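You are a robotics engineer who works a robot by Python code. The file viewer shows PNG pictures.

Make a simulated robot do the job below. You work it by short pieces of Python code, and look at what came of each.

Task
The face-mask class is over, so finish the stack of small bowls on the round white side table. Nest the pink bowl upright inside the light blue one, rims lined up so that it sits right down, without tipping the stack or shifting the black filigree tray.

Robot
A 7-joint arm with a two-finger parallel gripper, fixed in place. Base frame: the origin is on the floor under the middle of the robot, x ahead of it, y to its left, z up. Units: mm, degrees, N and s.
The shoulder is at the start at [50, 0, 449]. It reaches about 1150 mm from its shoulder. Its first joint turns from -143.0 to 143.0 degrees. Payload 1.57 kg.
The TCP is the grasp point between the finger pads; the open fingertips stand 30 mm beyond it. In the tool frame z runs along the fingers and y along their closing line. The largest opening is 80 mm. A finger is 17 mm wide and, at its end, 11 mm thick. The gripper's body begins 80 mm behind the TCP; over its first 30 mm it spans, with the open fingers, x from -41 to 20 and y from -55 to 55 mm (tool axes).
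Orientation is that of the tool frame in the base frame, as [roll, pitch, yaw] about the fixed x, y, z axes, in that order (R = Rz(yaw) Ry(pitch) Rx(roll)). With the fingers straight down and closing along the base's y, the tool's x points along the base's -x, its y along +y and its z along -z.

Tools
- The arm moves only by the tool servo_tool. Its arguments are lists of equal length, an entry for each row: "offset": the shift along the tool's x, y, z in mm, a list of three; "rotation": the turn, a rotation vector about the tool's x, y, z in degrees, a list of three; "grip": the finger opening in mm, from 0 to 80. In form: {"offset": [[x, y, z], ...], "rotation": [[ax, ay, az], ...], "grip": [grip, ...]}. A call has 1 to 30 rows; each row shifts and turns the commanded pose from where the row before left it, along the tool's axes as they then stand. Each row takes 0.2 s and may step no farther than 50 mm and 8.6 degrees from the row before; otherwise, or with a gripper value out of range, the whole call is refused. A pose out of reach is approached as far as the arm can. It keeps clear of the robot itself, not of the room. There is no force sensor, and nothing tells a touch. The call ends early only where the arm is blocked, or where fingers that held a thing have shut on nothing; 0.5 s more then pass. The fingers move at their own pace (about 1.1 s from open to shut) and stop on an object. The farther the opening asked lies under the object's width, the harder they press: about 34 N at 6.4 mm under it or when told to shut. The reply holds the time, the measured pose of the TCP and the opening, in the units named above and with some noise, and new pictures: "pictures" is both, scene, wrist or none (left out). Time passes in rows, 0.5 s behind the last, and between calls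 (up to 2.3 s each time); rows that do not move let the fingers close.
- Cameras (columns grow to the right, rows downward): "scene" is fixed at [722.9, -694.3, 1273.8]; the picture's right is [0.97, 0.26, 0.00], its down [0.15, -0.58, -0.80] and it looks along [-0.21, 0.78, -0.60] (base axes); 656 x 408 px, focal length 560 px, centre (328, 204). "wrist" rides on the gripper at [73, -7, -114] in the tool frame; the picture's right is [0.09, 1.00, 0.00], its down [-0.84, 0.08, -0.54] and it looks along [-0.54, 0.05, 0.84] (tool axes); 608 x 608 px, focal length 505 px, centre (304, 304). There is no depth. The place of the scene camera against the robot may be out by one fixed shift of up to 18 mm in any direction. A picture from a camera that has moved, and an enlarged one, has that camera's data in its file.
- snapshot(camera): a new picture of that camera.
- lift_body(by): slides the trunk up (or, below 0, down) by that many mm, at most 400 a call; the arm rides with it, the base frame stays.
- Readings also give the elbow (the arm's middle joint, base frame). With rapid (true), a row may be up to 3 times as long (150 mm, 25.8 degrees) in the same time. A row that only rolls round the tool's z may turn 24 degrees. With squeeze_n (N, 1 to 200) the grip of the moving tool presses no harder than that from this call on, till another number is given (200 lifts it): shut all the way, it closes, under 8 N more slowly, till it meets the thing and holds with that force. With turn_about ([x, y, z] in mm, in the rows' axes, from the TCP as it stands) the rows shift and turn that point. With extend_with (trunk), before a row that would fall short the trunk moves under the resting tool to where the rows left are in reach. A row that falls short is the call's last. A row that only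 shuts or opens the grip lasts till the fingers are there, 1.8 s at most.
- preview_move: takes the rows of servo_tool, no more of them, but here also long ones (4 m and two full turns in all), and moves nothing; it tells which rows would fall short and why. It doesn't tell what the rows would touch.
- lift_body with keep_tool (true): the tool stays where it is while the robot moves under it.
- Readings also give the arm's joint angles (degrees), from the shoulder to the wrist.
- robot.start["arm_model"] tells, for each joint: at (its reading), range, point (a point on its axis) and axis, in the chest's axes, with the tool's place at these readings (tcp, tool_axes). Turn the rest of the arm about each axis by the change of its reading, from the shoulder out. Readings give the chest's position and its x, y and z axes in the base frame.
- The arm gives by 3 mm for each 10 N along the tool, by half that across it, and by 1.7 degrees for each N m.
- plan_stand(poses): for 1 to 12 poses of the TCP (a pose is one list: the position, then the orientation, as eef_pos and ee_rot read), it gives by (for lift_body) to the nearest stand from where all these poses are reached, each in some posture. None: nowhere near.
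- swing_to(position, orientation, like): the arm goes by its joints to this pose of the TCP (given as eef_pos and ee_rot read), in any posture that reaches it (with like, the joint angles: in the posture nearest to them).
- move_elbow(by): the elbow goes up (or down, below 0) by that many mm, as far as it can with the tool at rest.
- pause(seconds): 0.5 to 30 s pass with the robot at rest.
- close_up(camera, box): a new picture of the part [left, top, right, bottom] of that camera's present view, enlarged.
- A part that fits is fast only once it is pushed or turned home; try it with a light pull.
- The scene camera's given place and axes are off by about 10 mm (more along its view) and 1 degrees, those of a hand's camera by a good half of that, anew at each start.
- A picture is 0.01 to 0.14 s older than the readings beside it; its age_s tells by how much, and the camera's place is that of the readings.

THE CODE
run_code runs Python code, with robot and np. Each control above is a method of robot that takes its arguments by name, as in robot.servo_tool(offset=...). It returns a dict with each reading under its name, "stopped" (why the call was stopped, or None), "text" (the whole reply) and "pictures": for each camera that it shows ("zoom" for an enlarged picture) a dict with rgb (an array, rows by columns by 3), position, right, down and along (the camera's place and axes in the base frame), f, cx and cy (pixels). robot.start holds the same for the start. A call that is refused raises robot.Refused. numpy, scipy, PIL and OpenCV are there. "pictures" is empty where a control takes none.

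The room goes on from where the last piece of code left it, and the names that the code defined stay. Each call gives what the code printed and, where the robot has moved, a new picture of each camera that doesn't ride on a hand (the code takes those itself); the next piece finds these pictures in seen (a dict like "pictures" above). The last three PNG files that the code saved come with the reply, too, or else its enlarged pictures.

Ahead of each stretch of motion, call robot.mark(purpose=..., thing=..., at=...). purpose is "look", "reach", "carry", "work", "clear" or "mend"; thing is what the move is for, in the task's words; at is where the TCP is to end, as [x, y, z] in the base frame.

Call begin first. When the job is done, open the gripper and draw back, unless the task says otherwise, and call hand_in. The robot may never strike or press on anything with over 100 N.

Request:
begin()

```text
The code runs in /workdir/runs/start0.
t: 0.0
eef_pos: [473.7, 7.2, 781.4]
ee_rot: [-180.0, -0.2, 179.9]
opening: 80.1
joint angles: [6.5, 2.8, -4.0, 16.6, 8.3, 35.0, -3.1]
elbow: [233.0, 20.3, 1047.3]
trunk travel left (down, up): [-169.0, 41.0]
chest position: [0.7, 0.8, 533.8]
chest axes: [[1.0, 0.0, -0.001], [0.0, 1.0, -0.001], [0.001, 0.001, 1.0]]
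at 0 s; pictures: scene
```

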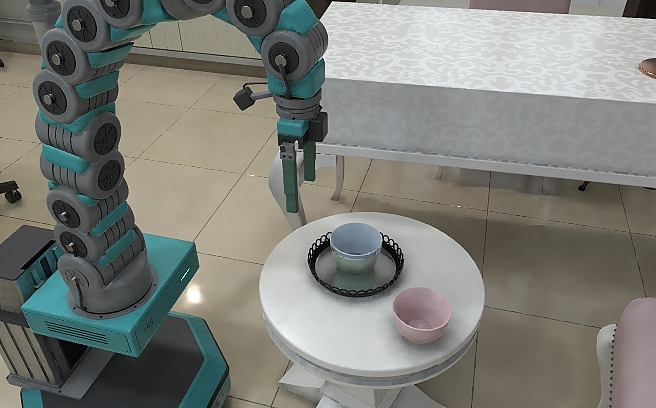

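```python
from PIL import Image
print(robot.start.keys())
print(robot.start['arm_model'])
s=robot.snapshot(camera='scene'); w=robot.snapshot(camera='wrist')
for n,r in (('scene',s),('wrist',w)):
    p=r['pictures'][n]
    print({k:v for k,v in p.items() if k!='rgb'})
z=robot.close_up(camera='scene',box=[290,200,470,360])
p=z['pictures']['zoom']; print({k:v for k,v in p.items() if k!='rgb'},p['rgb'].shape)
Image.fromarray(p['rgb']).save('z.png')
Image.fromarray(w['pictures']['wrist']['rgb']).save('w.png')
```

```text
dict_keys(['stopped', 'text', 't', 'eef_pos', 'ee_rot', 'opening', 'joint angles', 'elbow', 'trunk travel left (down, up)', 'chest position', 'chest axes', 'pictures', 'arm_model'])
{'at': [6.51, 2.8, -4.03, 16.56, 8.26, 35.05, -3.1], 'range': [[-141.0, 141.0], [-24.0, 37.0], [-36.0, 36.0], [-17.0, 37.0], [-164.0, 164.0], [-39.0, 39.0], [-172.0, 172.0]], 'point': [[49.5, -0.5, -84.7], [59.8, -1.9, 143.8], [81.1, 0.6, 286.1], [233.1, 17.9, 512.3], [302.4, 14.1, 531.1], [472.2, 4.8, 464.4], [472.3, 4.9, 404.4]], 'axis': [[0.001, 0.001, -1.0], [0.3402, 2.9806, 0.0035], [1.9661, -0.2241, -0.2903], [0.3683, 3.9448, -0.55], [0.9636, -0.0534, 0.2621], [0.1651, 2.9955, 0.0036], [0.001, 0.0012, -1.0]], 'slides': [False, False, False, False, False, False, False], 'tcp': [472.4, 5.1, 249.4], 'tool_axes': [[-1.0, 0.0009, -0.001], [0.0009, 1.0, 0.0012], [0.001, 0.0012, -1.0]]}
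{'position': array([ 722.9, -694.3, 1273.8]), 'right': array([0.9664, 0.257 , 0.    ]), 'down': array([ 0.1532, -0.5763, -0.8028]), 'along': array([-0.2063,  0.7758, -0.5963]), 'f': 560.5, 'cx': 328.0, 'cy': 204.0, 'age_s': 0.101}
{'position': array([ 3.994e+02, -6.000e-01,  8.975e+02]), 'right': array([-0.0938,  0.9956, -0.    ]), 'down': array([0.8375, 0.079 , 0.5407]), 'along': array([ 0.5383,  0.0507, -0.8413]), 'f': 505.2, 'cx': 304.0, 'cy': 304.0, 'age_s': 0.021}
{'position': array([ 722.9, -694.3, 1273.8]), 'right': array([0.9664, 0.257 , 0.    ]), 'down': array([ 0.1532, -0.5763, -0.8028]), 'along': array([-0.2063,  0.7758, -0.5963]), 'f': 1429.2, 'cx': 195.4, 'cy': 10.2, 'age_s': 0.101} (408, 656, 3)
at 0 s; pictures: z.png, w.png
```

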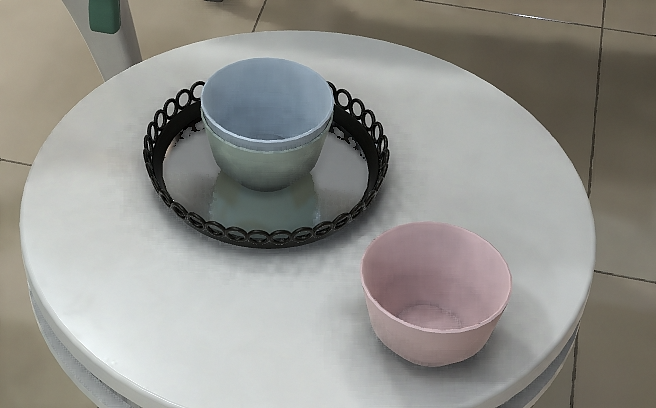

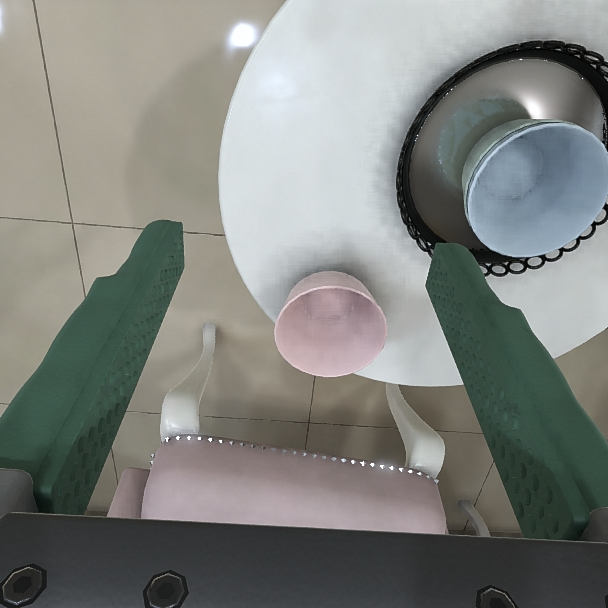

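```python
Z={}
def cu(name,cam,box,save=True):
    z=robot.close_up(camera=cam,box=box); p=z['pictures']['zoom']; Z[name]=p
    if save: Image.fromarray(p['rgb']).save(name+'.png')
    print(name,p['rgb'].shape,p['f'],p['cx'],p['cy'])
    return p
S0=s['pictures']['scene'];W0=w['pictures']['wrist']
cu('sp','scene',[367,280,477,348])
cu('sb','scene',[302,213,412,281])
cu('wp','wrist',[265,260,395,390])
```

```text
sp (408, 656, 3) 3342.5 -232.6 -452.0
sb (408, 656, 3) 3342.5 155.1 -52.4
wp (608, 608, 3) 2363.0 182.4 205.8
at 0 s; pictures: sp.png, sb.png, wp.png
```

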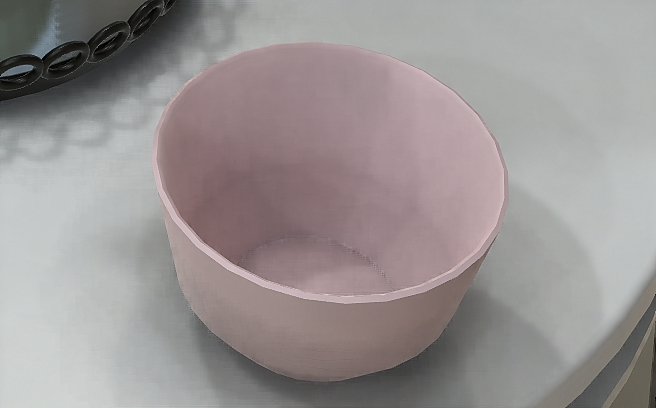

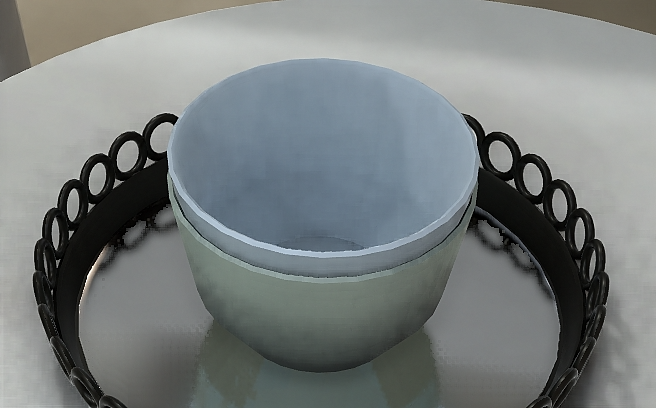

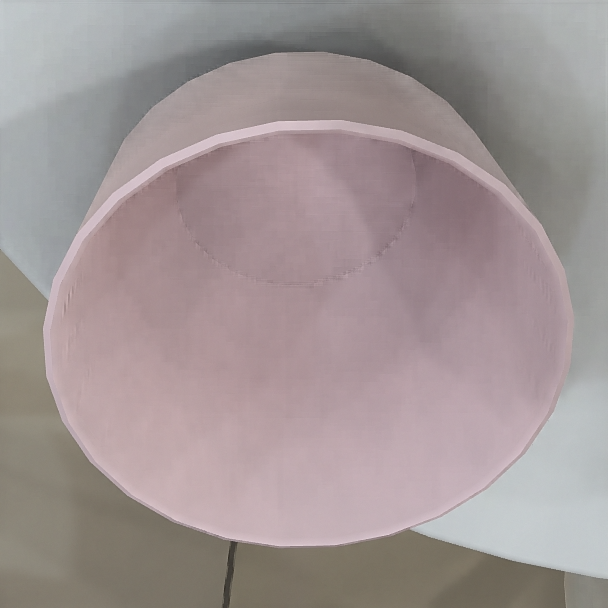

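```python
cu('wb','wrist',[438,100,608,270])
cu('wt','wrist',[348,30,608,290])
```

```text
wb (608, 608, 3) 1807.0 -479.2 729.6
wt (608, 608, 3) 1181.5 -102.9 640.7
at 0 s; pictures: wb.png, wt.png
```

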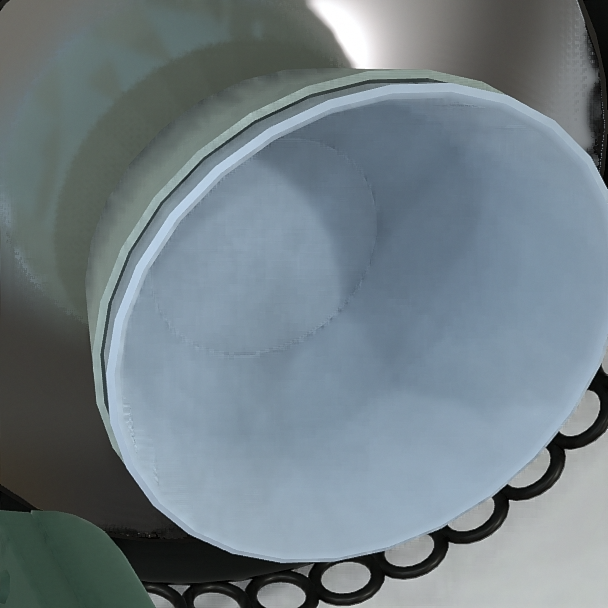

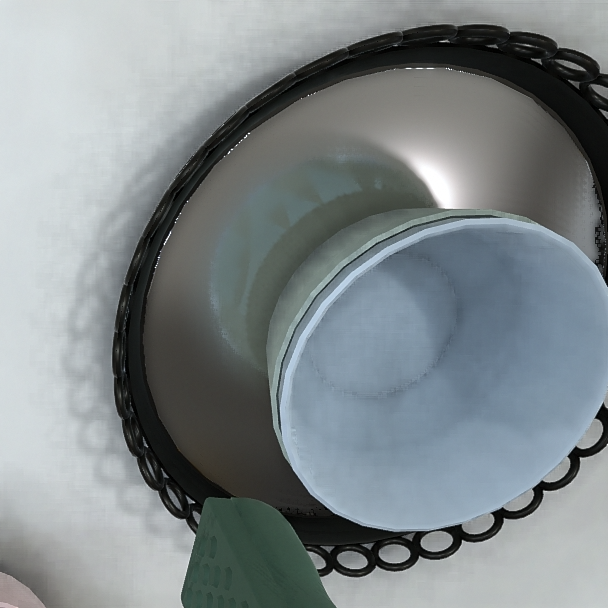

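```python
import cv2
from scipy.optimize import least_squares
def ray(p,uv):
    uv=np.atleast_2d(np.array(uv,float))
    d=np.array(p['along'])[None]+((uv[:,0]-p['cx'])/p['f'])[:,None]*np.array(p['right'])[None]+((uv[:,1]-p['cy'])/p['f'])[:,None]*np.array(p['down'])[None]
    return d
def onz(p,uv,z):
    d=ray(p,uv); o=np.array(p['position']); t=(z-o[2])/d[:,2]
    return o+t[:,None]*d
def proj(p,X):
    X=np.atleast_2d(X)-np.array(p['position'])
    a=X@p['along']
    return np.stack([p['cx']+p['f']*(X@p['right'])/a,p['cy']+p['f']*(X@p['down'])/a],1)
P={}
P['sp']=[(153,155),(158,122),(178,93),(205,70),(243,52),(280,43),(318,42),(355,46),(392,57),(425,72),(456,92),(481,117),(499,146),(508,175),(508,205),(499,234),(480,259),(452,279),(420,293),(385,301),(346,304),(305,298),(265,286),(228,269),(195,245),(172,219),(157,187)]
P['sb']=[(167,152),(173,124),(192,100),(220,80),(258,66),(290,60),(322,58),(355,61),(392,70),(425,85),(453,105),(471,128),(479,152),(478,177),(467,201),(447,222),(418,239),(385,251),(346,257),(305,257),(267,250),(230,236),(200,217),(178,193)]
P['wp']=[(43,335),(51,288),(73,240),(106,198),(150,164),(190,142),(237,127),(283,121),(330,120),(377,125),(421,136),(463,155),(503,183),(536,216),(561,262),(573,312),(571,360),(556,406),(528,451),(490,487),(441,517),(390,535),(338,545),(283,547),(230,541),(178,524),(130,497),(90,463),(62,422),(46,378)]
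P['wb']=[(107,375),(114,320),(135,267),(167,217),(213,169),(265,132),(322,104),(382,88),(440,83),(497,92),(548,116),(587,152),(605,185),(605,358),(583,400),(548,447),(502,490),(448,526),(390,550),(330,562),(272,561),(217,547),(170,519),(135,480),(114,430)]
def ell(pts):
    (cx,cy),(a,b),ang=cv2.fitEllipse(pts[:,:2].astype(np.float32))
    return np.round([cx,cy,b,a,(ang+90)%180],1)
for a,b in (('sp','wp'),('sb','wb')):
    for z in range(480,600,10):
        print(z,a,ell(onz(Z[a],P[a],z)),b,ell(onz(Z[b],P[b],z)))
```

```text
480 sp [706.6  64.6 112.9 111.5  27.9] wp [700.3  55.2 116.  115.5  93. ]
490 sp [706.8  55.  111.4 110.1  27.9] wp [693.1  53.9 113.2 112.7  93. ]
500 sp [707.   45.5 110.  108.7  27.9] wp [685.9  52.6 110.4 110.   93. ]
510 sp [707.2  35.9 108.6 107.3  27.9] wp [678.7  51.2 107.7 107.2  93. ]
520 sp [707.4  26.4 107.2 105.9  27.9] wp [671.5  49.9 104.9 104.4  93. ]
530 sp [707.6  16.8 105.7 104.5  27.9] wp [664.3  48.5 102.1 101.7  93. ]
540 sp [707.8   7.2 104.3 103.1  27.9] wp [657.1  47.2  99.3  98.9  93. ]
550 sp [708.   -2.3 102.9 101.7  27.9] wp [649.9  45.9  96.6  96.1  93. ]
560 sp [708.2 -11.9 101.5 100.3  27.9] wp [642.6  44.5  93.8  93.4  93. ]
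570 sp [708.5 -21.4 100.1  98.9  27.9] wp [635.4  43.2  91.   90.6  93. ]
580 sp [708.7 -31.   98.6  97.5  27.9] wp [628.2  41.9  88.2  87.8  93. ]
590 sp [708.9 -40.6  97.2  96.1  27.9] wp [621.   40.5  85.4  85.1  93. ]
480 sb [540.6 231.1 115.2 113.4  21.4] wb [536.6 215.9 120.9 120.2  78.4]
490 sb [542.9 219.5 113.8 112.   21.4] wb [533.3 210.7 118.  117.3  78.4]
500 sb [545.2 207.8 112.3 110.6  21.4] wb [530.  205.5 115.1 114.5  78.4]
510 sb [547.5 196.2 110.9 109.1  21.4] wb [526.7 200.3 112.2 111.6  78.4]
520 sb [549.8 184.5 109.4 107.7  21.4] wb [523.4 195.1 109.3 108.7  78.4]
530 sb [552.1 172.8 108.  106.3  21.4] wb [520.1 190.  106.4 105.8  78.4]
540 sb [554.4 161.2 106.5 104.8  21.4] wb [516.8 184.8 103.5 102.9  78.4]
550 sb [556.7 149.5 105.1 103.4  21.4] wb [513.6 179.6 100.6 100.1  78.4]
560 sb [559.  137.9 103.6 102.   21.4] wb [510.3 174.4  97.7  97.2  78.4]
570 sb [561.3 126.2 102.1 100.6  21.4] wb [507.  169.2  94.8  94.3  78.4]
580 sb [563.6 114.6 100.7  99.1  21.4] wb [503.7 164.   91.9  91.4  78.4]
590 sb [565.8 102.9  99.2  97.7  21.4] wb [500.4 158.8  89.   88.5  78.4]
at 0 s; pictures: none, as the robot has not moved
```

```python
cu('sf','scene',[235,135,365,216])
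cu('wl','wrist',[80,200,200,320])
cu('wr','wrist',[410,220,530,340])
```

```text
sf (408, 656, 3) 2823.2 469.0 347.6
wl (608, 608, 3) 2559.9 1134.9 526.9
wr (608, 608, 3) 2559.9 -537.1 425.6
at 0 s; pictures: sf.png, wl.png, wr.png
```

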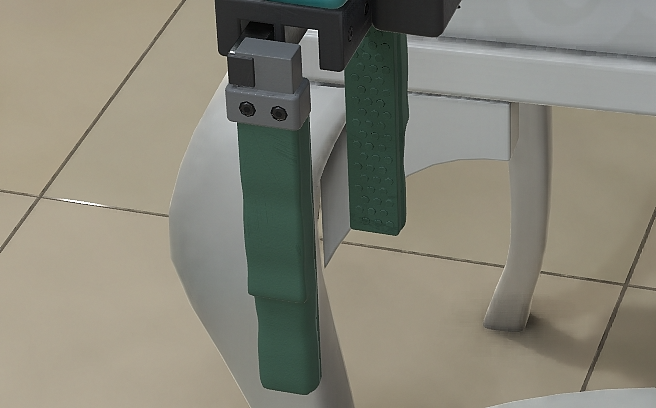

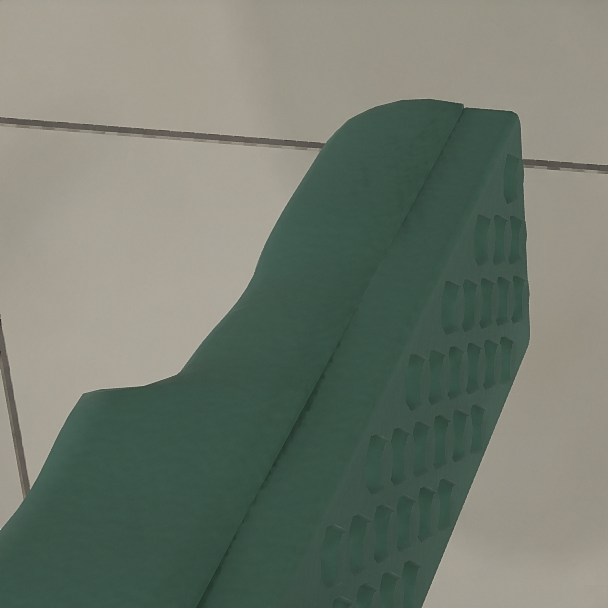

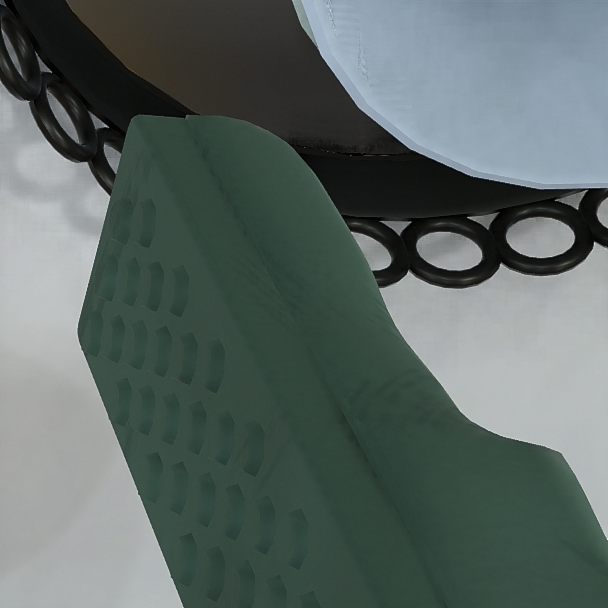

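```python
from scipy.spatial.transform import Rotation as Rot
def pose(r): return np.array(r['eef_pos'],float), Rot.from_euler('xyz',r['ee_rot'],degrees=True).as_matrix()
print(w.keys()); print(w['text'])
p0,R0=pose(robot.start)
tips=np.array([[8.5,-40,30],[-8.5,-40,30],[8.5,40,30],[-8.5,40,30]])
T=p0+tips@R0.T
print(T)
print('wl',proj(Z['wl'],T[:2]),'obs (519,111),(530,345)')
print('wr',proj(Z['wr'],T[2:]),'obs (132,115),(77,338)')
print('sf',proj(Z['sf'],T),'obs far (350,230),(399,236)')
Rc=np.stack([W0['right'],W0['down'],W0['along']],1)
print(R0.T@(W0['position']-p0)); print((R0.T@Rc).T)
```

```text
dict_keys(['stopped', 'text', 'taken', 'pictures'])
taken
[[465.02553221 -32.78492111 751.42985331]
 [482.02540275 -32.81459151 751.37051223]
 [465.16515848  47.21495705 751.42985331]
 [482.16502902  47.18528665 751.37051223]]
wl [[510.40429613  92.66195646]
 [519.97955431 336.07040692]] obs (519,111),(530,345)
wr [[122.89992053 105.05303144]
 [ 62.69741477 336.38799252]] obs (132,115),(77,338)
sf [[214.30030452 343.16608421]
 [266.30160354 351.76624518]
 [293.27042406 205.04352618]
 [342.12154615 212.55849464]] obs far (350,230),(399,236)
[  74.69108533   -7.92966602 -115.83998519]
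[[ 9.55369240e-02  9.95434772e-01  3.33488131e-04]
 [-8.35468347e-01  8.04615922e-02 -5.43619641e-01]
 [-5.41144098e-01  5.16394330e-02  8.39416169e-01]]
at 0 s; pictures: none, as the robot has not moved
```

```python
for i in range(4):
    q=robot.snapshot(camera='wrist')['pictures']['wrist']; print(q['position'],q['along'])
dS=-19*S0['right']-8*S0['down']
def cor(p):
    q=dict(p); q['position']=np.array(p['position'])+dS; return q
def fitc(views,x0):
    def res(x):
        out=[]
        for p,pts in views:
            X=onz(p,pts,x[2]); out+=list(np.hypot(X[:,0]-x[0],X[:,1]-x[1])-x[3])
        return out
    r=least_squares(res,x0); return r.x,np.std(r.fun)
pk,e=fitc([(cor(Z['sp']),P['sp']),(Z['wp'],P['wp'])],[690,53,495,55]);print(pk,e)
bl,e=fitc([(cor(Z['sb']),P['sb']),(Z['wb'],P['wb'])],[528,203,505,55]);print(bl,e)
def profile(p,sil,c):
    sil=np.array(sil,np.float32); th=np.linspace(0,2*np.pi,120)
    for d in range(5,75,5):
        for r in np.arange(58,5,-0.25):
            uv=proj(p,np.stack([c[0]+r*np.cos(th),c[1]+r*np.sin(th),0*th+c[2]-d],1))
            if all(cv2.pointPolygonTest(sil,(float(u),float(v)),False)>=0 for u,v in uv): break
        print((d,r),end=' ')
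    print()
sil=P['sp'][:17]+[(490,250),(470,285),(456,310),(440,335),(400,364),(360,377),(325,382),(295,379),(255,362),(212,332),(190,305),(178,280),(166,230),(157,187)]
c=ell(onz(cor(Z['sp']),P['sp'],pk[2])); profile(cor(Z['sp']),cv2.convexHull(np.array(sil,np.float32)),[c[0],c[1],pk[2]])
sil=P['wp']+[(100,185),(125,138),(153,108),(190,80),(235,62),(280,53),(325,52),(370,59),(410,75),(450,103),(480,138),(510,180)]
c=ell(onz(Z['wp'],P['wp'],pk[2])); profile(Z['wp'],cv2.convexHull(np.array(sil,np.float32)),[c[0],c[1],pk[2]])
# floor circle inside
fl=[(177,190),(185,228),(210,258),(250,280),(300,286),(350,274),(390,248),(412,210),(415,175)]
for z in range(430,460,5): print(z,ell(onz(Z['wp'],fl,z)))
# green rim
g=[(172,200),(188,232),(215,253),(252,271),(295,281),(340,283),(385,277),(425,261),(455,236),(472,210)]
c=ell(onz(cor(Z['sb']),P['sb'],bl[2]))
for d in range(8,16):
    X=onz(cor(Z['sb']),g,bl[2]-d); print(d,np.round(np.hypot(X[:,0]-c[0],X[:,1]-c[1]),1))
print(c)
```

```text
[ 3.994e+02 -6.000e-01  8.975e+02] [ 0.5383  0.0507 -0.8413]
[ 3.994e+02 -6.000e-01  8.975e+02] [ 0.5383  0.0507 -0.8413]
[ 3.994e+02 -6.000e-01  8.975e+02] [ 0.5383  0.0507 -0.8413]
[ 3.994e+02 -6.000e-01  8.975e+02] [ 0.5383  0.0507 -0.8413]
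[687.16154305  52.84447862 498.36000469  55.29329895] 0.2766092137797543
[526.34952559 199.29003385 512.99744193  55.41582632] 0.7067702193591955
(5, np.float64(54.25)) (10, np.float64(53.25)) (15, np.float64(52.25)) (20, np.float64(51.0)) (25, np.float64(50.0)) (30, np.float64(48.75)) (35, np.float64(47.75)) (40, np.float64(46.5)) (45, np.float64(44.5)) (50, np.float64(41.75)) (55, np.float64(38.0)) (60, np.float64(34.25)) (65, np.float64(30.25)) (70, np.float64(26.25)) 
(5, np.float64(53.75)) (10, np.float64(52.75)) (15, np.float64(51.75)) (20, np.float64(50.5)) (25, np.float64(49.5)) (30, np.float64(48.5)) (35, np.float64(47.25)) (40, np.float64(46.25)) (45, np.float64(44.75)) (50, np.float64(42.0)) (55, np.float64(39.25)) (60, np.float64(36.5)) (65, np.float64(33.75)) (70, np.float64(31.0)) 
430 [692.3  53.8  55.9  53.4  99.2]
435 [689.2  53.2  55.3  52.8  99.2]
440 [686.   52.6  54.8  52.2  99.2]
445 [682.9  52.   54.2  51.7  99.2]
450 [679.8  51.5  53.6  51.1  99.2]
455 [676.6  50.9  53.   50.5  99.2]
8 [55.8 58.1 58.3 58.9 59.  58.9 59.  58.3 56.7 55.9]
9 [55.5 57.4 57.4 57.9 57.9 57.9 58.  57.4 56.1 55.7]
10 [55.2 56.8 56.6 56.9 56.8 56.8 57.  56.6 55.6 55.4]
11 [54.9 56.2 55.8 55.9 55.7 55.7 56.  55.8 55.  55.2]
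12 [54.7 55.6 55.  54.9 54.6 54.6 55.  55.  54.5 54.9]
13 [54.5 55.  54.2 53.9 53.5 53.5 54.1 54.2 54.  54.8]
14 [54.3 54.5 53.4 52.9 52.4 52.4 53.1 53.4 53.5 54.6]
15 [54.1 53.9 52.6 51.9 51.3 51.3 52.1 52.7 53.1 54.4]
[527.1 199.9 111.4 109.6  21.4]
at 0 s; pictures: none, as the robot has not moved
```

```python
a=np.radians(12.5)
Rg=np.array([[-1,0,0],[0,np.cos(a),np.sin(a)],[0,np.sin(a),-np.cos(a)]]).T
def rows(p,R,poses):
    off=[];rot=[]
    for q,Q in poses:
        off.append((R.T@(q-p)).tolist()); rot.append(Rot.from_matrix(R.T@Q).as_rotvec(degrees=True).tolist()); p,R=q,Q
    return off,rot
def line(p,R,q,Q,n):
    rv=Rot.from_matrix(R.T@Q).as_rotvec()
    ss=(1-np.cos(np.pi*np.arange(1,n+1)/n))/2
    return [(p+(q-p)*t,R@Rot.from_rotvec(rv*t).as_matrix()) for t in ss]
G=np.array([pk[0],pk[1]-53.7,pk[2]])-18*Rg[:,2]
PRE=G-45*Rg[:,2]
PL=G+np.array([bl[0]-pk[0],bl[1]-pk[1],bl[2]+12-pk[2]])
print(G,PRE,PL)
up=np.array([0,0,1.])
o,r_=rows(p0,R0,[(PRE,Rg),(G,Rg),(G+105*up,Rg),(PL+80*up,Rg),(PL,Rg),(PL-120*Rg[:,2],Rg)])
print(robot.preview_move(offset=o,rotation=r_,grip=[30]*6)['text'])
```

```text
[687.16154305  -4.75143443 515.93333282] [687.16154305 -14.49121706 559.86665314] [526.34952559 141.6941208  542.57077006]
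every row is in reach
at 0 s; pictures: scene
```

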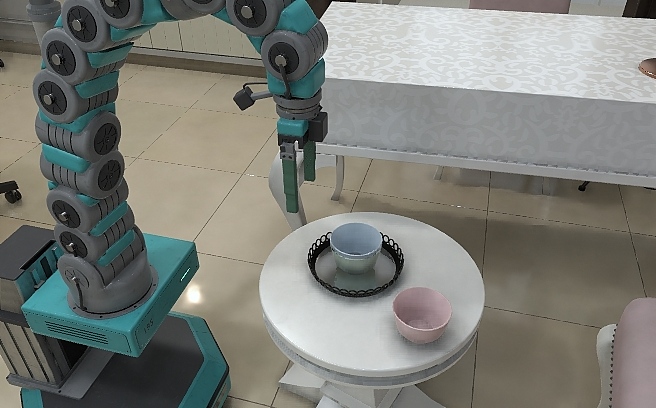

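```python
pc=np.array([473.0,6.3,782.8]); Rcmd=np.diag([-1.,1,-1])
def go(poses,grips,**kw):
    global pc,Rcmd
    o,r_=rows(pc,Rcmd,poses)
    r=robot.servo_tool(offset=o,rotation=r_,grip=[float(g) for g in grips],**kw)
    pc,Rcmd=poses[-1]
    print(r['text']); print('stopped',r['stopped'],'cmd',pc)
    return r
robot.mark(purpose='reach',thing='pink bowl',at=PRE.tolist())
r1=go(line(pc,Rcmd,PRE,Rg,12),np.maximum(np.linspace(74,8,12),26),pictures='both')
W1=r1['pictures']['wrist']; Image.fromarray(W1['rgb']).save('w1.png')
print({k:v for k,v in W1.items() if k!='rgb'})
cu('s1','scene',[345,250,505,350])
```

```text
t: 3.1
eef_pos: [688.5, -16.6, 558.7]
ee_rot: [167.6, 0.1, -180.0]
opening: 25.6
joint angles: [5.3, 15.3, 1.5, 12.4, 10.1, 28.7, -8.3]
elbow: [457.5, -53.3, 887.8]
joints allow a turn about the tool's z of: [180.0, -160.0]
trunk travel left (down, up): [-169.0, 41.0]
chest position: [1.0, -0.5, 533.5]
chest axes: [[1.0, 0.0, -0.0026], [0.0, 1.0, -0.0006], [0.0026, 0.0006, 1.0]]
stopped None cmd [687.16154305 -14.49121706 559.86665314]
{'position': array([614.3, -47.4, 669. ]), 'right': array([-0.0916,  0.9729,  0.2121]), 'down': array([ 0.8359, -0.0406,  0.5474]), 'along': array([ 0.5412,  0.2275, -0.8096]), 'f': 505.2, 'cx': 304.0, 'cy': 304.0, 'age_s': 0.044}
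s1 (408, 656, 3) 2286.8 -67.8 -187.7
at 3 s; pictures: scene, w1.png, s1.png
```

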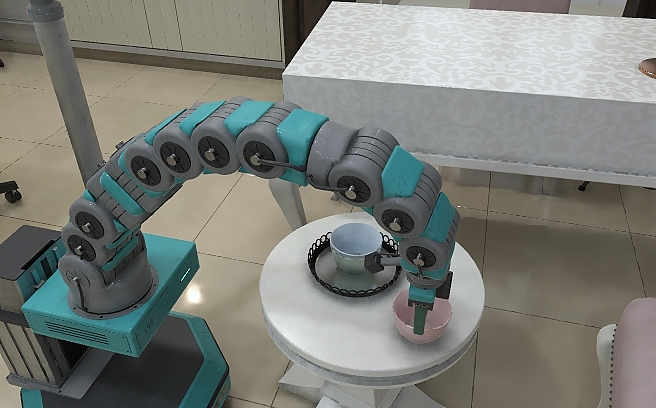

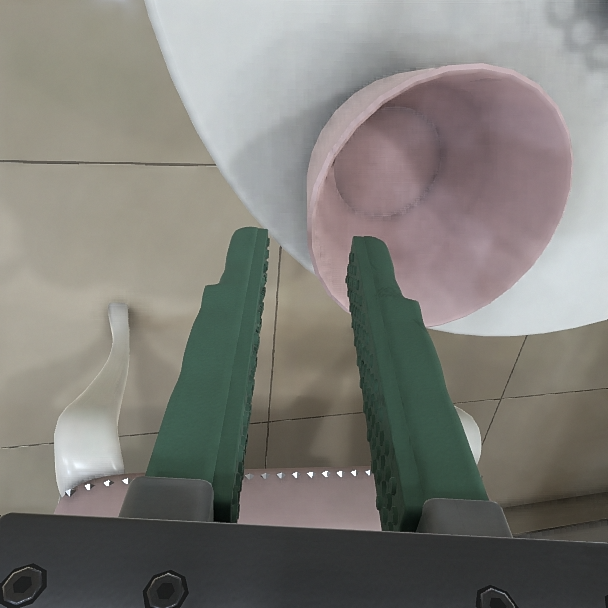

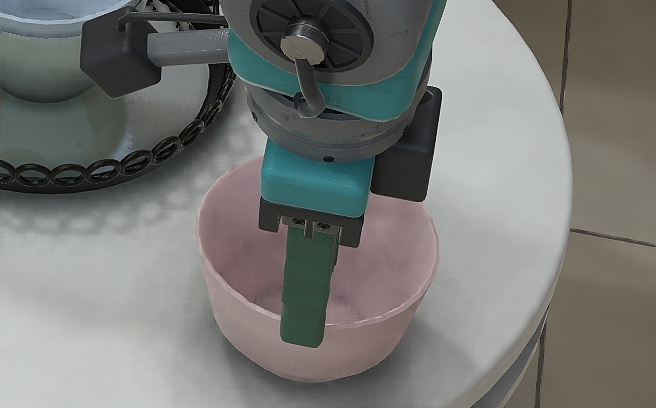

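```python
from PIL import ImageDraw
p=cu('wp1','wrist',[290,50,590,350])
def circ(c,n=90,N=None):
    th=np.linspace(0,2*np.pi,n,endpoint=False)
    X=np.stack([c[3]*np.cos(th),c[3]*np.sin(th),0*th],1)
    if N is not None: X=X@N.T
    return X+np.array(c[:3])
def over(p,Xs,name):
    im=Image.fromarray(p['rgb']).copy(); d=ImageDraw.Draw(im)
    for X,col in zip(Xs,['red','yellow','blue','cyan']):
        for u,v in proj(p,X): d.ellipse([u-1,v-1,u+1,v+1],fill=col)
    im.save(name)
over(p,[circ(pk)],'o.png')
over(cor(Z['s1']),[circ(pk),pc+np.array([[8.5,-13,30],[-8.5,-13,30],[8.5,-22,28],[-8.5,-22,28]])@Rg.T],'o2.png')
```

```text
wp1 (608, 608, 3) 1024.0 28.4 514.8
at 3 s; pictures: wp1.png, o.png, o2.png
```

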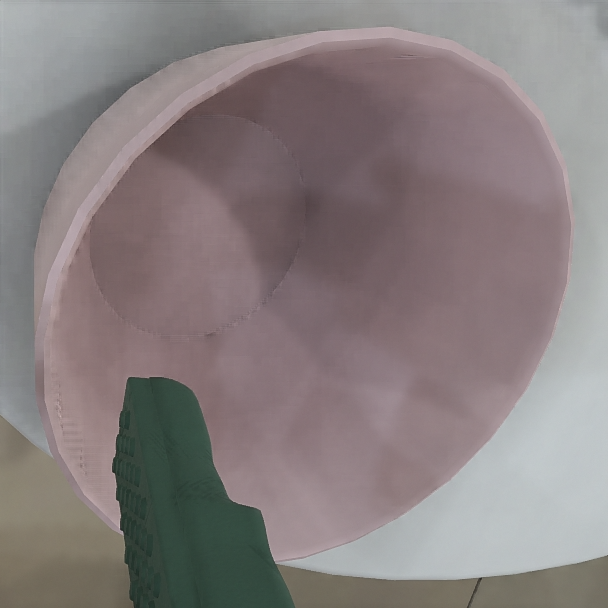

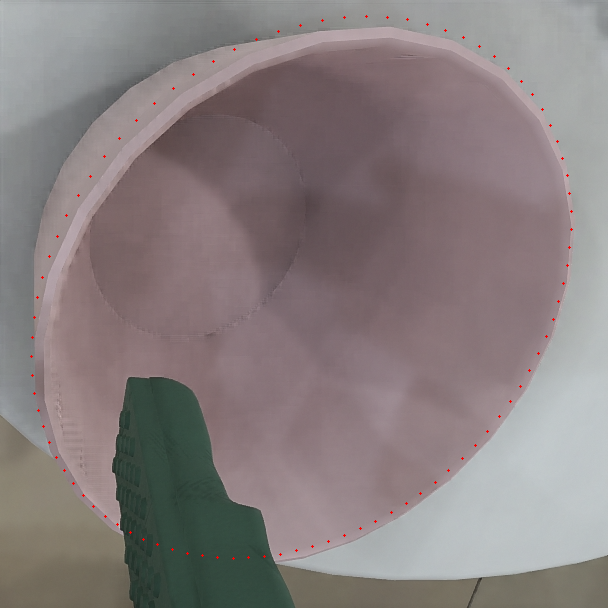

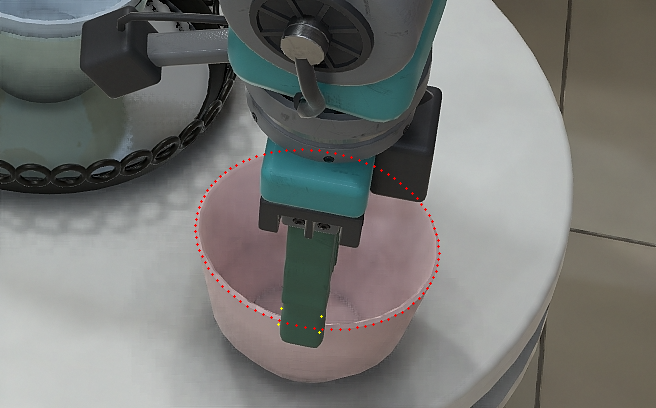

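```python
P['wp1']=[(35,340),(46,277),(74,214),(118,152),(176,98),(243,57),(316,32),(390,27),(455,42),(510,74),(547,120),(567,172),(573,230),(566,290),(549,345),(523,396),(491,442),(450,480),(404,514),(352,540),(295,558),(85,502),(55,459),(38,403)]
for z in range(488,504,2): print(z,ell(onz(Z['wp1'],P['wp1'],z)),ell(onz(Z['wp'],P['wp'],z)))
cu('sf1','scene',[380,295,460,345])
cu('wf1','wrist',[215,200,415,400])
# tool pose from the wrist camera pose
Rc0=np.stack([W0['right'],W0['down'],W0['along']],1)
Rc1=np.stack([W1['right'],W1['down'],W1['along']],1)
p1,R1=pose(r1)
print(R1.T@(W1['position']-p1),(R1.T@Rc1).T)
def fk(r):
    m=robot.start['arm_model']; X=np.array(m['tcp']); A=np.array(m['tool_axes']).T
    for i in range(6,-1,-1):
        Q=Rot.from_rotvec(np.array(m['axis'][i])*(r['joint angles'][i]-m['at'][i]),degrees=True).as_matrix()
        X=Q@(X-m['point'][i])+m['point'][i]; A=Q@A
    C=np.array(r['chest axes']).T
    return C@X+r['chest position'],C@A
print(fk(r1))
print(W1['position']-R1@[73,-7,-114], W0['position']-R0@[73,-7,-114])
```

```text
488 [693.4  60.1 118.6 117.7  66.7] [694.5  54.2 113.8 113.3  93. ]
490 [692.5  58.9 117.3 116.4  66.7] [693.1  53.9 113.2 112.7  93. ]
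492 [691.6  57.7 116.  115.1  66.7] [691.7  53.6 112.7 112.2  93. ]
494 [690.7  56.5 114.6 113.8  66.7] [690.2  53.4 112.1 111.6  93. ]
496 [689.9  55.3 113.3 112.5  66.7] [688.8  53.1 111.6 111.1  93. ]
498 [689.   54.1 112.  111.2  66.7] [687.3  52.8 111.  110.5  93. ]
500 [688.1  52.9 110.7 109.9  66.7] [685.9  52.6 110.4 110.   93. ]
502 [687.2  51.7 109.4 108.6  66.7] [684.4  52.3 109.9 109.4  93. ]
sf1 (408, 656, 3) 4573.6 -422.7 -742.6
wf1 (608, 608, 3) 1535.9 270.6 316.2
[  74.00737727   -6.36842671 -114.46711865] [[ 0.09122968  0.99578408  0.00160798]
 [-0.83685412  0.07757976 -0.54192296]
 [-0.53978616  0.04814065  0.8404875 ]]
(array([628.17571023,  -0.8707812 , 529.11908464]), array([[-1.00000397e+00, -4.38382855e-04, -6.63098206e-04],
       [-5.72050790e-04,  9.77058135e-01,  2.12979029e-01],
       [ 5.53207544e-04,  2.12979161e-01, -9.77061281e-01]]))
[687.49159131 -16.08346675 559.29008382] [472.01372772   6.27327567 783.24587697]
at 3 s; pictures: sf1.png, wf1.png
```

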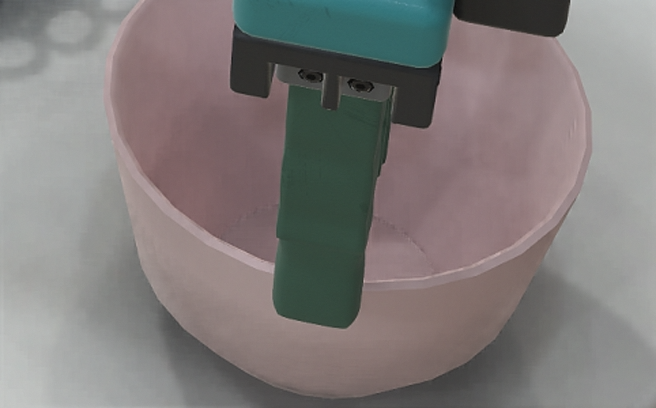

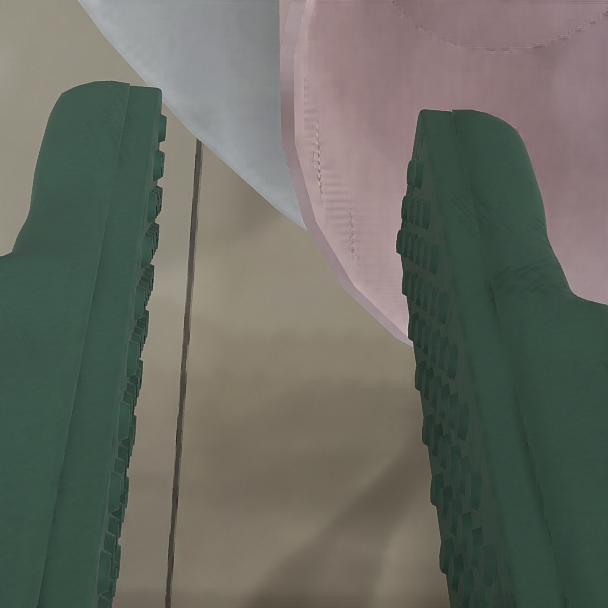

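```python
camT=np.array([73.3,-7,-114.3])
RcT=Rot.from_matrix(np.diag([-1.,1,-1])@Rc0).as_matrix()
def toolpose(p):
    Rc=np.stack([p['right'],p['down'],p['along']],1); R=Rot.from_matrix(Rc@RcT.T).as_matrix()
    return np.array(p['position'])-R@camT,R
def wcam(p,x,dt=np.zeros(3)):
    t,R=toolpose(p); Rc=R@Rot.from_rotvec(x[3:6],degrees=True).as_matrix()@RcT
    q=dict(p); q['position']=t+dt+R@(camT+x[:3]); q['right'],q['down'],q['along']=Rc.T; return q
def scam(p,x):
    Rc=Rot.from_rotvec(x[9:12],degrees=True).as_matrix()@np.stack([p['right'],p['down'],p['along']],1)
    q=dict(p); q['position']=np.array(p['position'])+x[6:9]; q['right'],q['down'],q['along']=Rc.T; return q
t0,Q0=toolpose(W0); t1,Q1=toolpose(W1)
def rimres(p,pts,c,r):
    X=onz(p,pts,c[2]); return np.hypot(X[:,0]-c[0],X[:,1]-c[1])-r
def ptres(p,X,uv):
    d=(np.atleast_2d(X)-p['position'])@p['along']
    return ((proj(p,X)-np.array(uv))*d[:,None]/p['f']).ravel()
def res(x):
    d0,d1=x[12:15],x[15:18]; cp,cb,r=x[18:21],x[21:24],x[24]; o=[]
    o+=[x[:3]/3,x[3:6]/0.4,x[6:9]/12,x[9:12]/0.7,d0/0.6,d1/0.6]
    o+=[rimres(scam(Z['sp'],x),P['sp'],cp,r)/0.6,rimres(scam(Z['sb'],x),P['sb'],cb,r)/0.6]
    o+=[rimres(wcam(Z['wp'],x,d0),P['wp'],cp,r)/0.5,rimres(wcam(Z['wb'],x,d0),P['wb'],cb,r)/0.5,rimres(wcam(Z['wp1'],x,d1),P['wp1'],cp,r)/0.4]
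    T=t0+d0+tips@Q0.T
    o+=[ptres(wcam(Z['wl'],x,d0),T[:2],[(520,110),(530,345)])/0.5,ptres(wcam(Z['wr'],x,d0),T[2:],[(131,114),(77,338)])/0.5]
    o+=[ptres(scam(Z['sf'],x),T[2:],[(350,230),(399,236)])/0.7]
    o+=[ptres(scam(Z['sf'],x),t0+d0+Q0@[0,-40-x[25],30],[(286,392)])/0.7]
    o+=[ptres(scam(Z['sf1'],x),t1+d1+Q1@[0,-13-x[25],30],[(314,324)])/0.7,[(x[25]-8)/2]]
    o+=[ptres(wcam(Z['wf1'],x,d1),t1+d1+np.array([[8.5,-13.2,30],[8.5,13.2,30]])@Q1.T,[(162,88),(419,109)])/0.5]
    return np.concatenate(o)
x0=np.r_[np.zeros(18),pk[:3],bl[:3],55.4,8]
sol=least_squares(res,x0); X_=sol.x
sd=np.sqrt(np.diag(np.linalg.inv(sol.jac.T@sol.jac)))
np.set_printoptions(precision=2,suppress=True,linewidth=150)
print(X_);print(sd);print(sol.fun[-21:],np.std(sol.fun)); print(t0,t1)
```

```text
[  2.45  -1.32  -2.39  -0.04  -0.16   0.18  -7.77  -2.67   4.4    0.24   0.43   0.58   0.55   0.08  -0.04  -0.53  -0.07   0.03 685.84  50.78 502.5
 524.72 196.1  518.4   55.2   11.55]
[0.47 0.41 0.71 0.13 0.11 0.17 3.14 2.52 2.86 0.14 0.13 0.19 0.54 0.54 0.55 0.54 0.54 0.55 0.74 0.68 1.04 0.85 0.95 1.1  0.17 0.74]
[ 0.49 -0.22  0.51  0.51 -0.6  -0.1  -1.26  0.62 -0.09 -0.71 -0.18 -0.06  0.5   0.28 -1.18 -0.93  1.78  0.5  -0.27 -0.48 -0.26] 0.49125677594439054
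[472.7   6.4 783.2] [687.99 -16.39 559.03]
at 3 s; pictures: none, as the robot has not moved
```

```python
pc=np.array([687.6,-16.3,559.0])
G=np.array([686,51.2-53.6,502])-17.5*Rg[:,2]
robot.mark(purpose='reach',thing='pink bowl',at=G.tolist())
r2=go(line(pc,Rcmd,G,Rg,5),[26,26,22,18,14],pictures='wrist')
W2=r2['pictures']['wrist']; print(toolpose(W2))
p=cu('wp2','wrist',[250,60,608,418],save=False)
cp=np.r_[X_[18:21],X_[24]]; cb=np.r_[X_[21:24],X_[24]]
over(wcam(p,X_),[circ(cp)],'o.png')
cu('sf2','scene',[380,295,460,345]);cu('wf2','wrist',[245,190,375,320])
```

```text
t: 4.7
eef_pos: [685.0, -5.2, 518.7]
ee_rot: [167.8, -0.3, 180.0]
opening: 13.3
joint angles: [4.5, 15.6, 1.4, 14.0, 10.5, 26.4, -8.6]
elbow: [465.9, -49.1, 869.5]
joints allow a turn about the tool's z of: [180.0, -160.0]
trunk travel left (down, up): [-169.0, 41.0]
chest position: [1.0, -0.4, 533.5]
chest axes: [[1.0, 0.0, -0.0026], [0.0, 1.0, -0.0007], [0.0026, 0.0007, 1.0]]
stopped None cmd [686.    -6.19 519.09]
(array([685.67,  -4.87, 519.25]), array([[-1.  ,  0.  , -0.  ],
       [ 0.  ,  0.98,  0.21],
       [ 0.  ,  0.21, -0.98]]))
wp2 (608, 608, 3) 858.1 91.7 414.4
sf2 (408, 656, 3) 4573.6 -422.7 -742.6
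wf2 (608, 608, 3) 2363.0 275.9 533.2
at 5 s; pictures: scene, o.png, sf2.png, wf2.png
```

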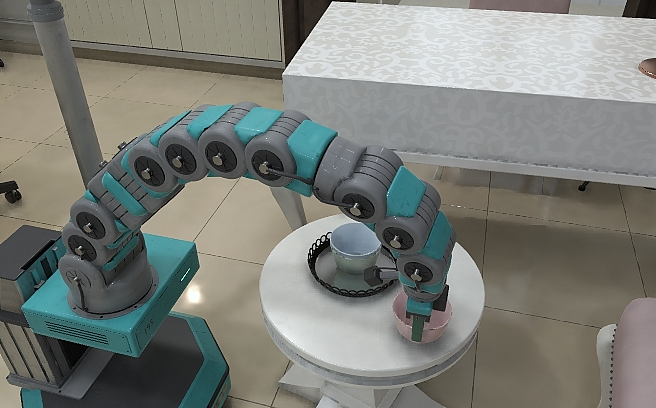

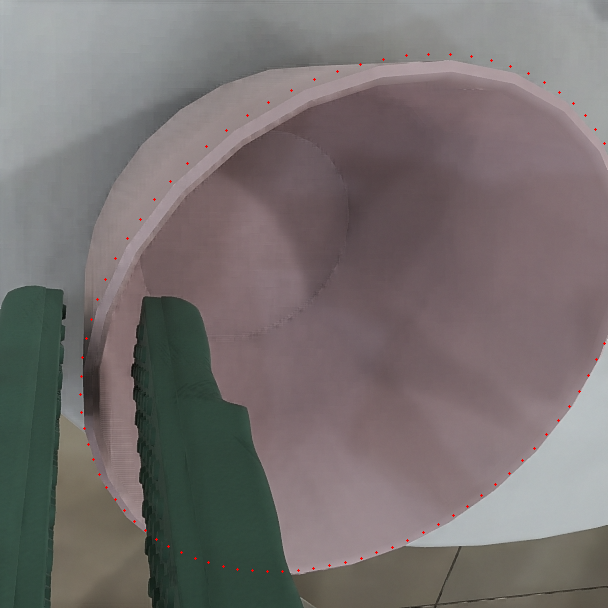

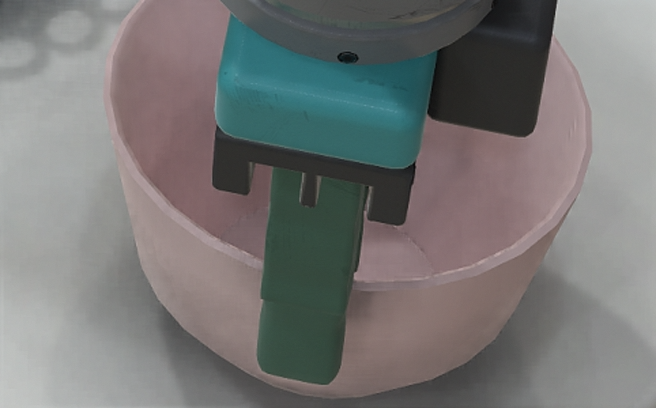

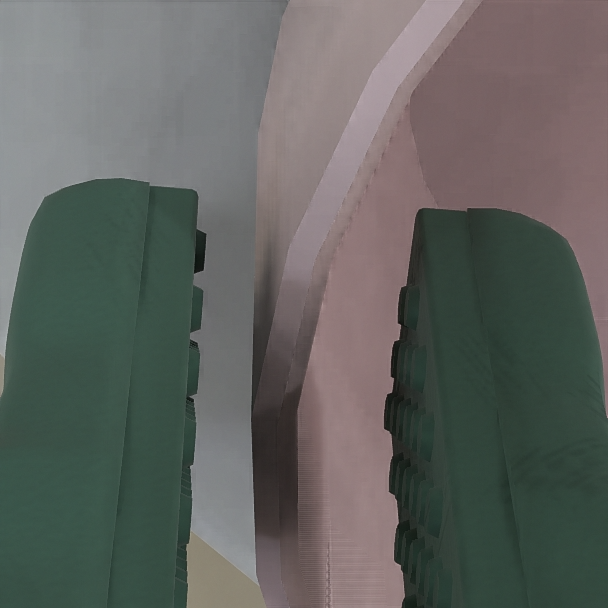

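```python
P['wp2']=[(84,372),(95,311),(124,248),(165,192),(220,143),(290,98),(375,68),(448,60),(515,73),(565,102),(595,140),(600,355),(572,405),(520,462),(470,505),(410,542),(350,565),(300,573),(135,524),(104,490),(87,440)]
t2,Q2=toolpose(W2)
def res2(x):
    d2=x[26:29]
    return np.concatenate([res(x[:26]),d2/0.7,rimres(wcam(Z['wp2'],x,d2),P['wp2'],x[18:21],x[24])/0.4,ptres(scam(Z['sf2'],x),t2+d2+Q2@[0,-7-x[25],30],[(297,380)])/0.7])
sol=least_squares(res2,np.r_[X_,0,0,0]); X2=sol.x; print(X2,sol.fun[-23:])
cp=np.r_[X2[18:21],X2[24]]; cb=np.r_[X2[21:24],X2[24]]
print('centre in tool',Q2.T@(cp[:3]-t2-X2[26:29]),'rim in tool',Q2.T@(cp[:3]-[0,54,0]-t2-X2[26:29]))
```

```text
[  2.77  -1.4   -2.65  -0.07  -0.2    0.21  -7.99  -3.35   3.54   0.31   0.42   0.56   0.65   0.05  -0.08  -0.23  -0.02   0.03 686.04  50.81 502.79
 524.91 196.24 518.69  55.22  11.74  -0.55  -0.04   0.06] [-0.91  0.15  0.3   0.26 -0.75 -0.57 -0.52  0.22  0.43  0.3  -0.97  0.47  0.85 -1.9  -1.17  0.35  1.12  0.09 -0.43  1.04 -0.36 -1.09 -0.71]
centre in tool [-0.89 50.93 27.98] rim in tool [-0.96 -1.84 16.51]
at 5 s; pictures: none, as the robot has not moved
```

```python
q=pc-1.4*Rg[:,1]+np.array([0.5,0,0])
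robot.mark(purpose='reach',thing='pink bowl',at=q.tolist())
r3=go([(q,Rg),(q,Rg)],[14,0],pictures='wrist')
W3=r3['pictures']['wrist']; print(toolpose(W3)[0])
p=cu('wp3','wrist',[250,60,608,418],save=False)
over(wcam(p,X2),[circ(cp)],'o.png')
cu('sf3','scene',[380,295,460,345]);cu('wf3','wrist',[245,190,375,320])
```

```text
t: 5.6
eef_pos: [686.1, -5.6, 518.6]
ee_rot: [167.7, 0.3, -180.0]
opening: 1.9
joint angles: [4.5, 15.5, 1.5, 14.1, 10.5, 26.2, -8.9]
elbow: [466.0, -50.8, 869.0]
joints allow a turn about the tool's z of: [180.0, -160.0]
trunk travel left (down, up): [-169.0, 41.0]
chest position: [1.0, -0.4, 533.5]
chest axes: [[1.0, 0.0, -0.0026], [0.0, 1.0, -0.0007], [0.0026, 0.0007, 1.0]]
stopped None cmd [686.5   -7.55 518.78]
[686.6   -5.91 520.12]
wp3 (608, 608, 3) 858.1 91.7 414.4
sf3 (408, 656, 3) 4573.6 -422.7 -742.6
wf3 (608, 608, 3) 2363.0 275.9 533.2
at 6 s; pictures: scene, o.png, sf3.png, wf3.png
```

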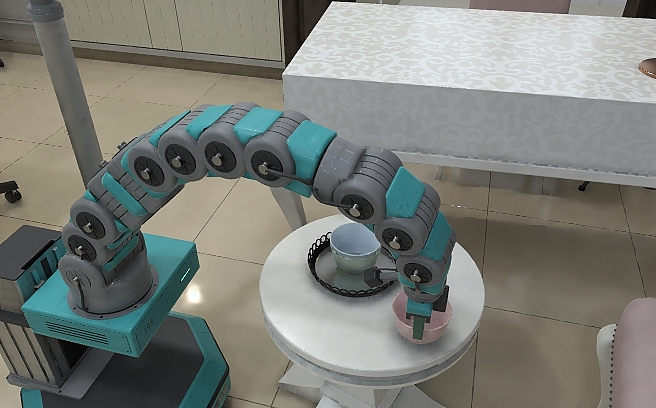

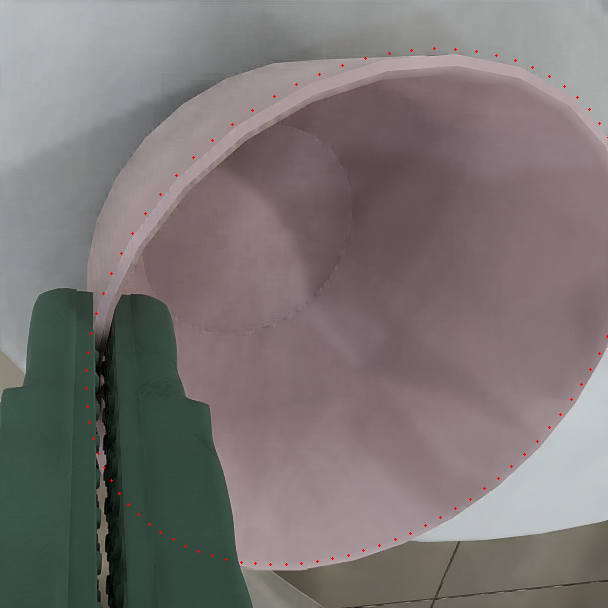

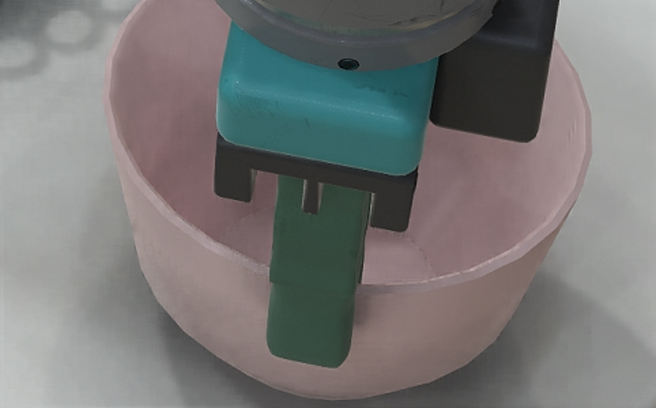

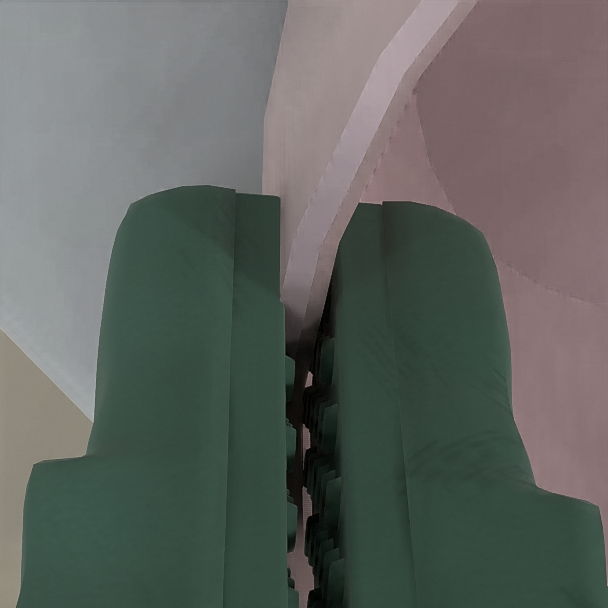

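```python
Gc=pc.copy()
D=np.array([cb[0]-cp[0],cb[1]-cp[1],0]); u=D/np.linalg.norm(D)
def bez(ps,n):
    ss=(1-np.cos(np.pi*np.arange(1,n+1)/n))/2; out=[]
    for t in ss:
        q=[np.array(p,float) for p in ps]
        while len(q)>1: q=[(1-t)*a+t*b for a,b in zip(q,q[1:])]
        out.append(q[0])
    return out
L=Gc+100*up+35*u
robot.mark(purpose='carry',thing='pink bowl',at=L.tolist())
r4=go([(q,Rg) for q in bez([Gc,Gc+80*up,L],8)],[0]*8,pictures='wrist')
W4=r4['pictures']['wrist']; print(toolpose(W4)[0]); Image.fromarray(W4['rgb']).save('w4.png')
cu('wp4','wrist',[250,60,608,418]);cu('s4','scene',[300,200,500,325])
```

```text
t: 7.7
eef_pos: [661.5, 16.9, 618.8]
ee_rot: [167.5, -0.3, 180.0]
opening: 1.8
joint angles: [3.6, 13.1, 0.9, 12.6, 11.1, 30.5, -4.4]
elbow: [427.1, -30.4, 928.0]
joints allow a turn about the tool's z of: [170.0, -170.0]
trunk travel left (down, up): [-169.0, 41.0]
chest position: [0.9, -0.4, 533.5]
chest axes: [[1.0, 0.0, -0.0025], [0.0, 1.0, -0.0008], [0.0025, 0.0008, 1.0]]
stopped None cmd [660.52  15.9  618.78]
[659.74  16.09 619.17]
wp4 (608, 608, 3) 858.1 91.7 414.4
s4 (408, 656, 3) 1829.4 93.0 13.1
at 8 s; pictures: scene, w4.png, wp4.png, s4.png
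```

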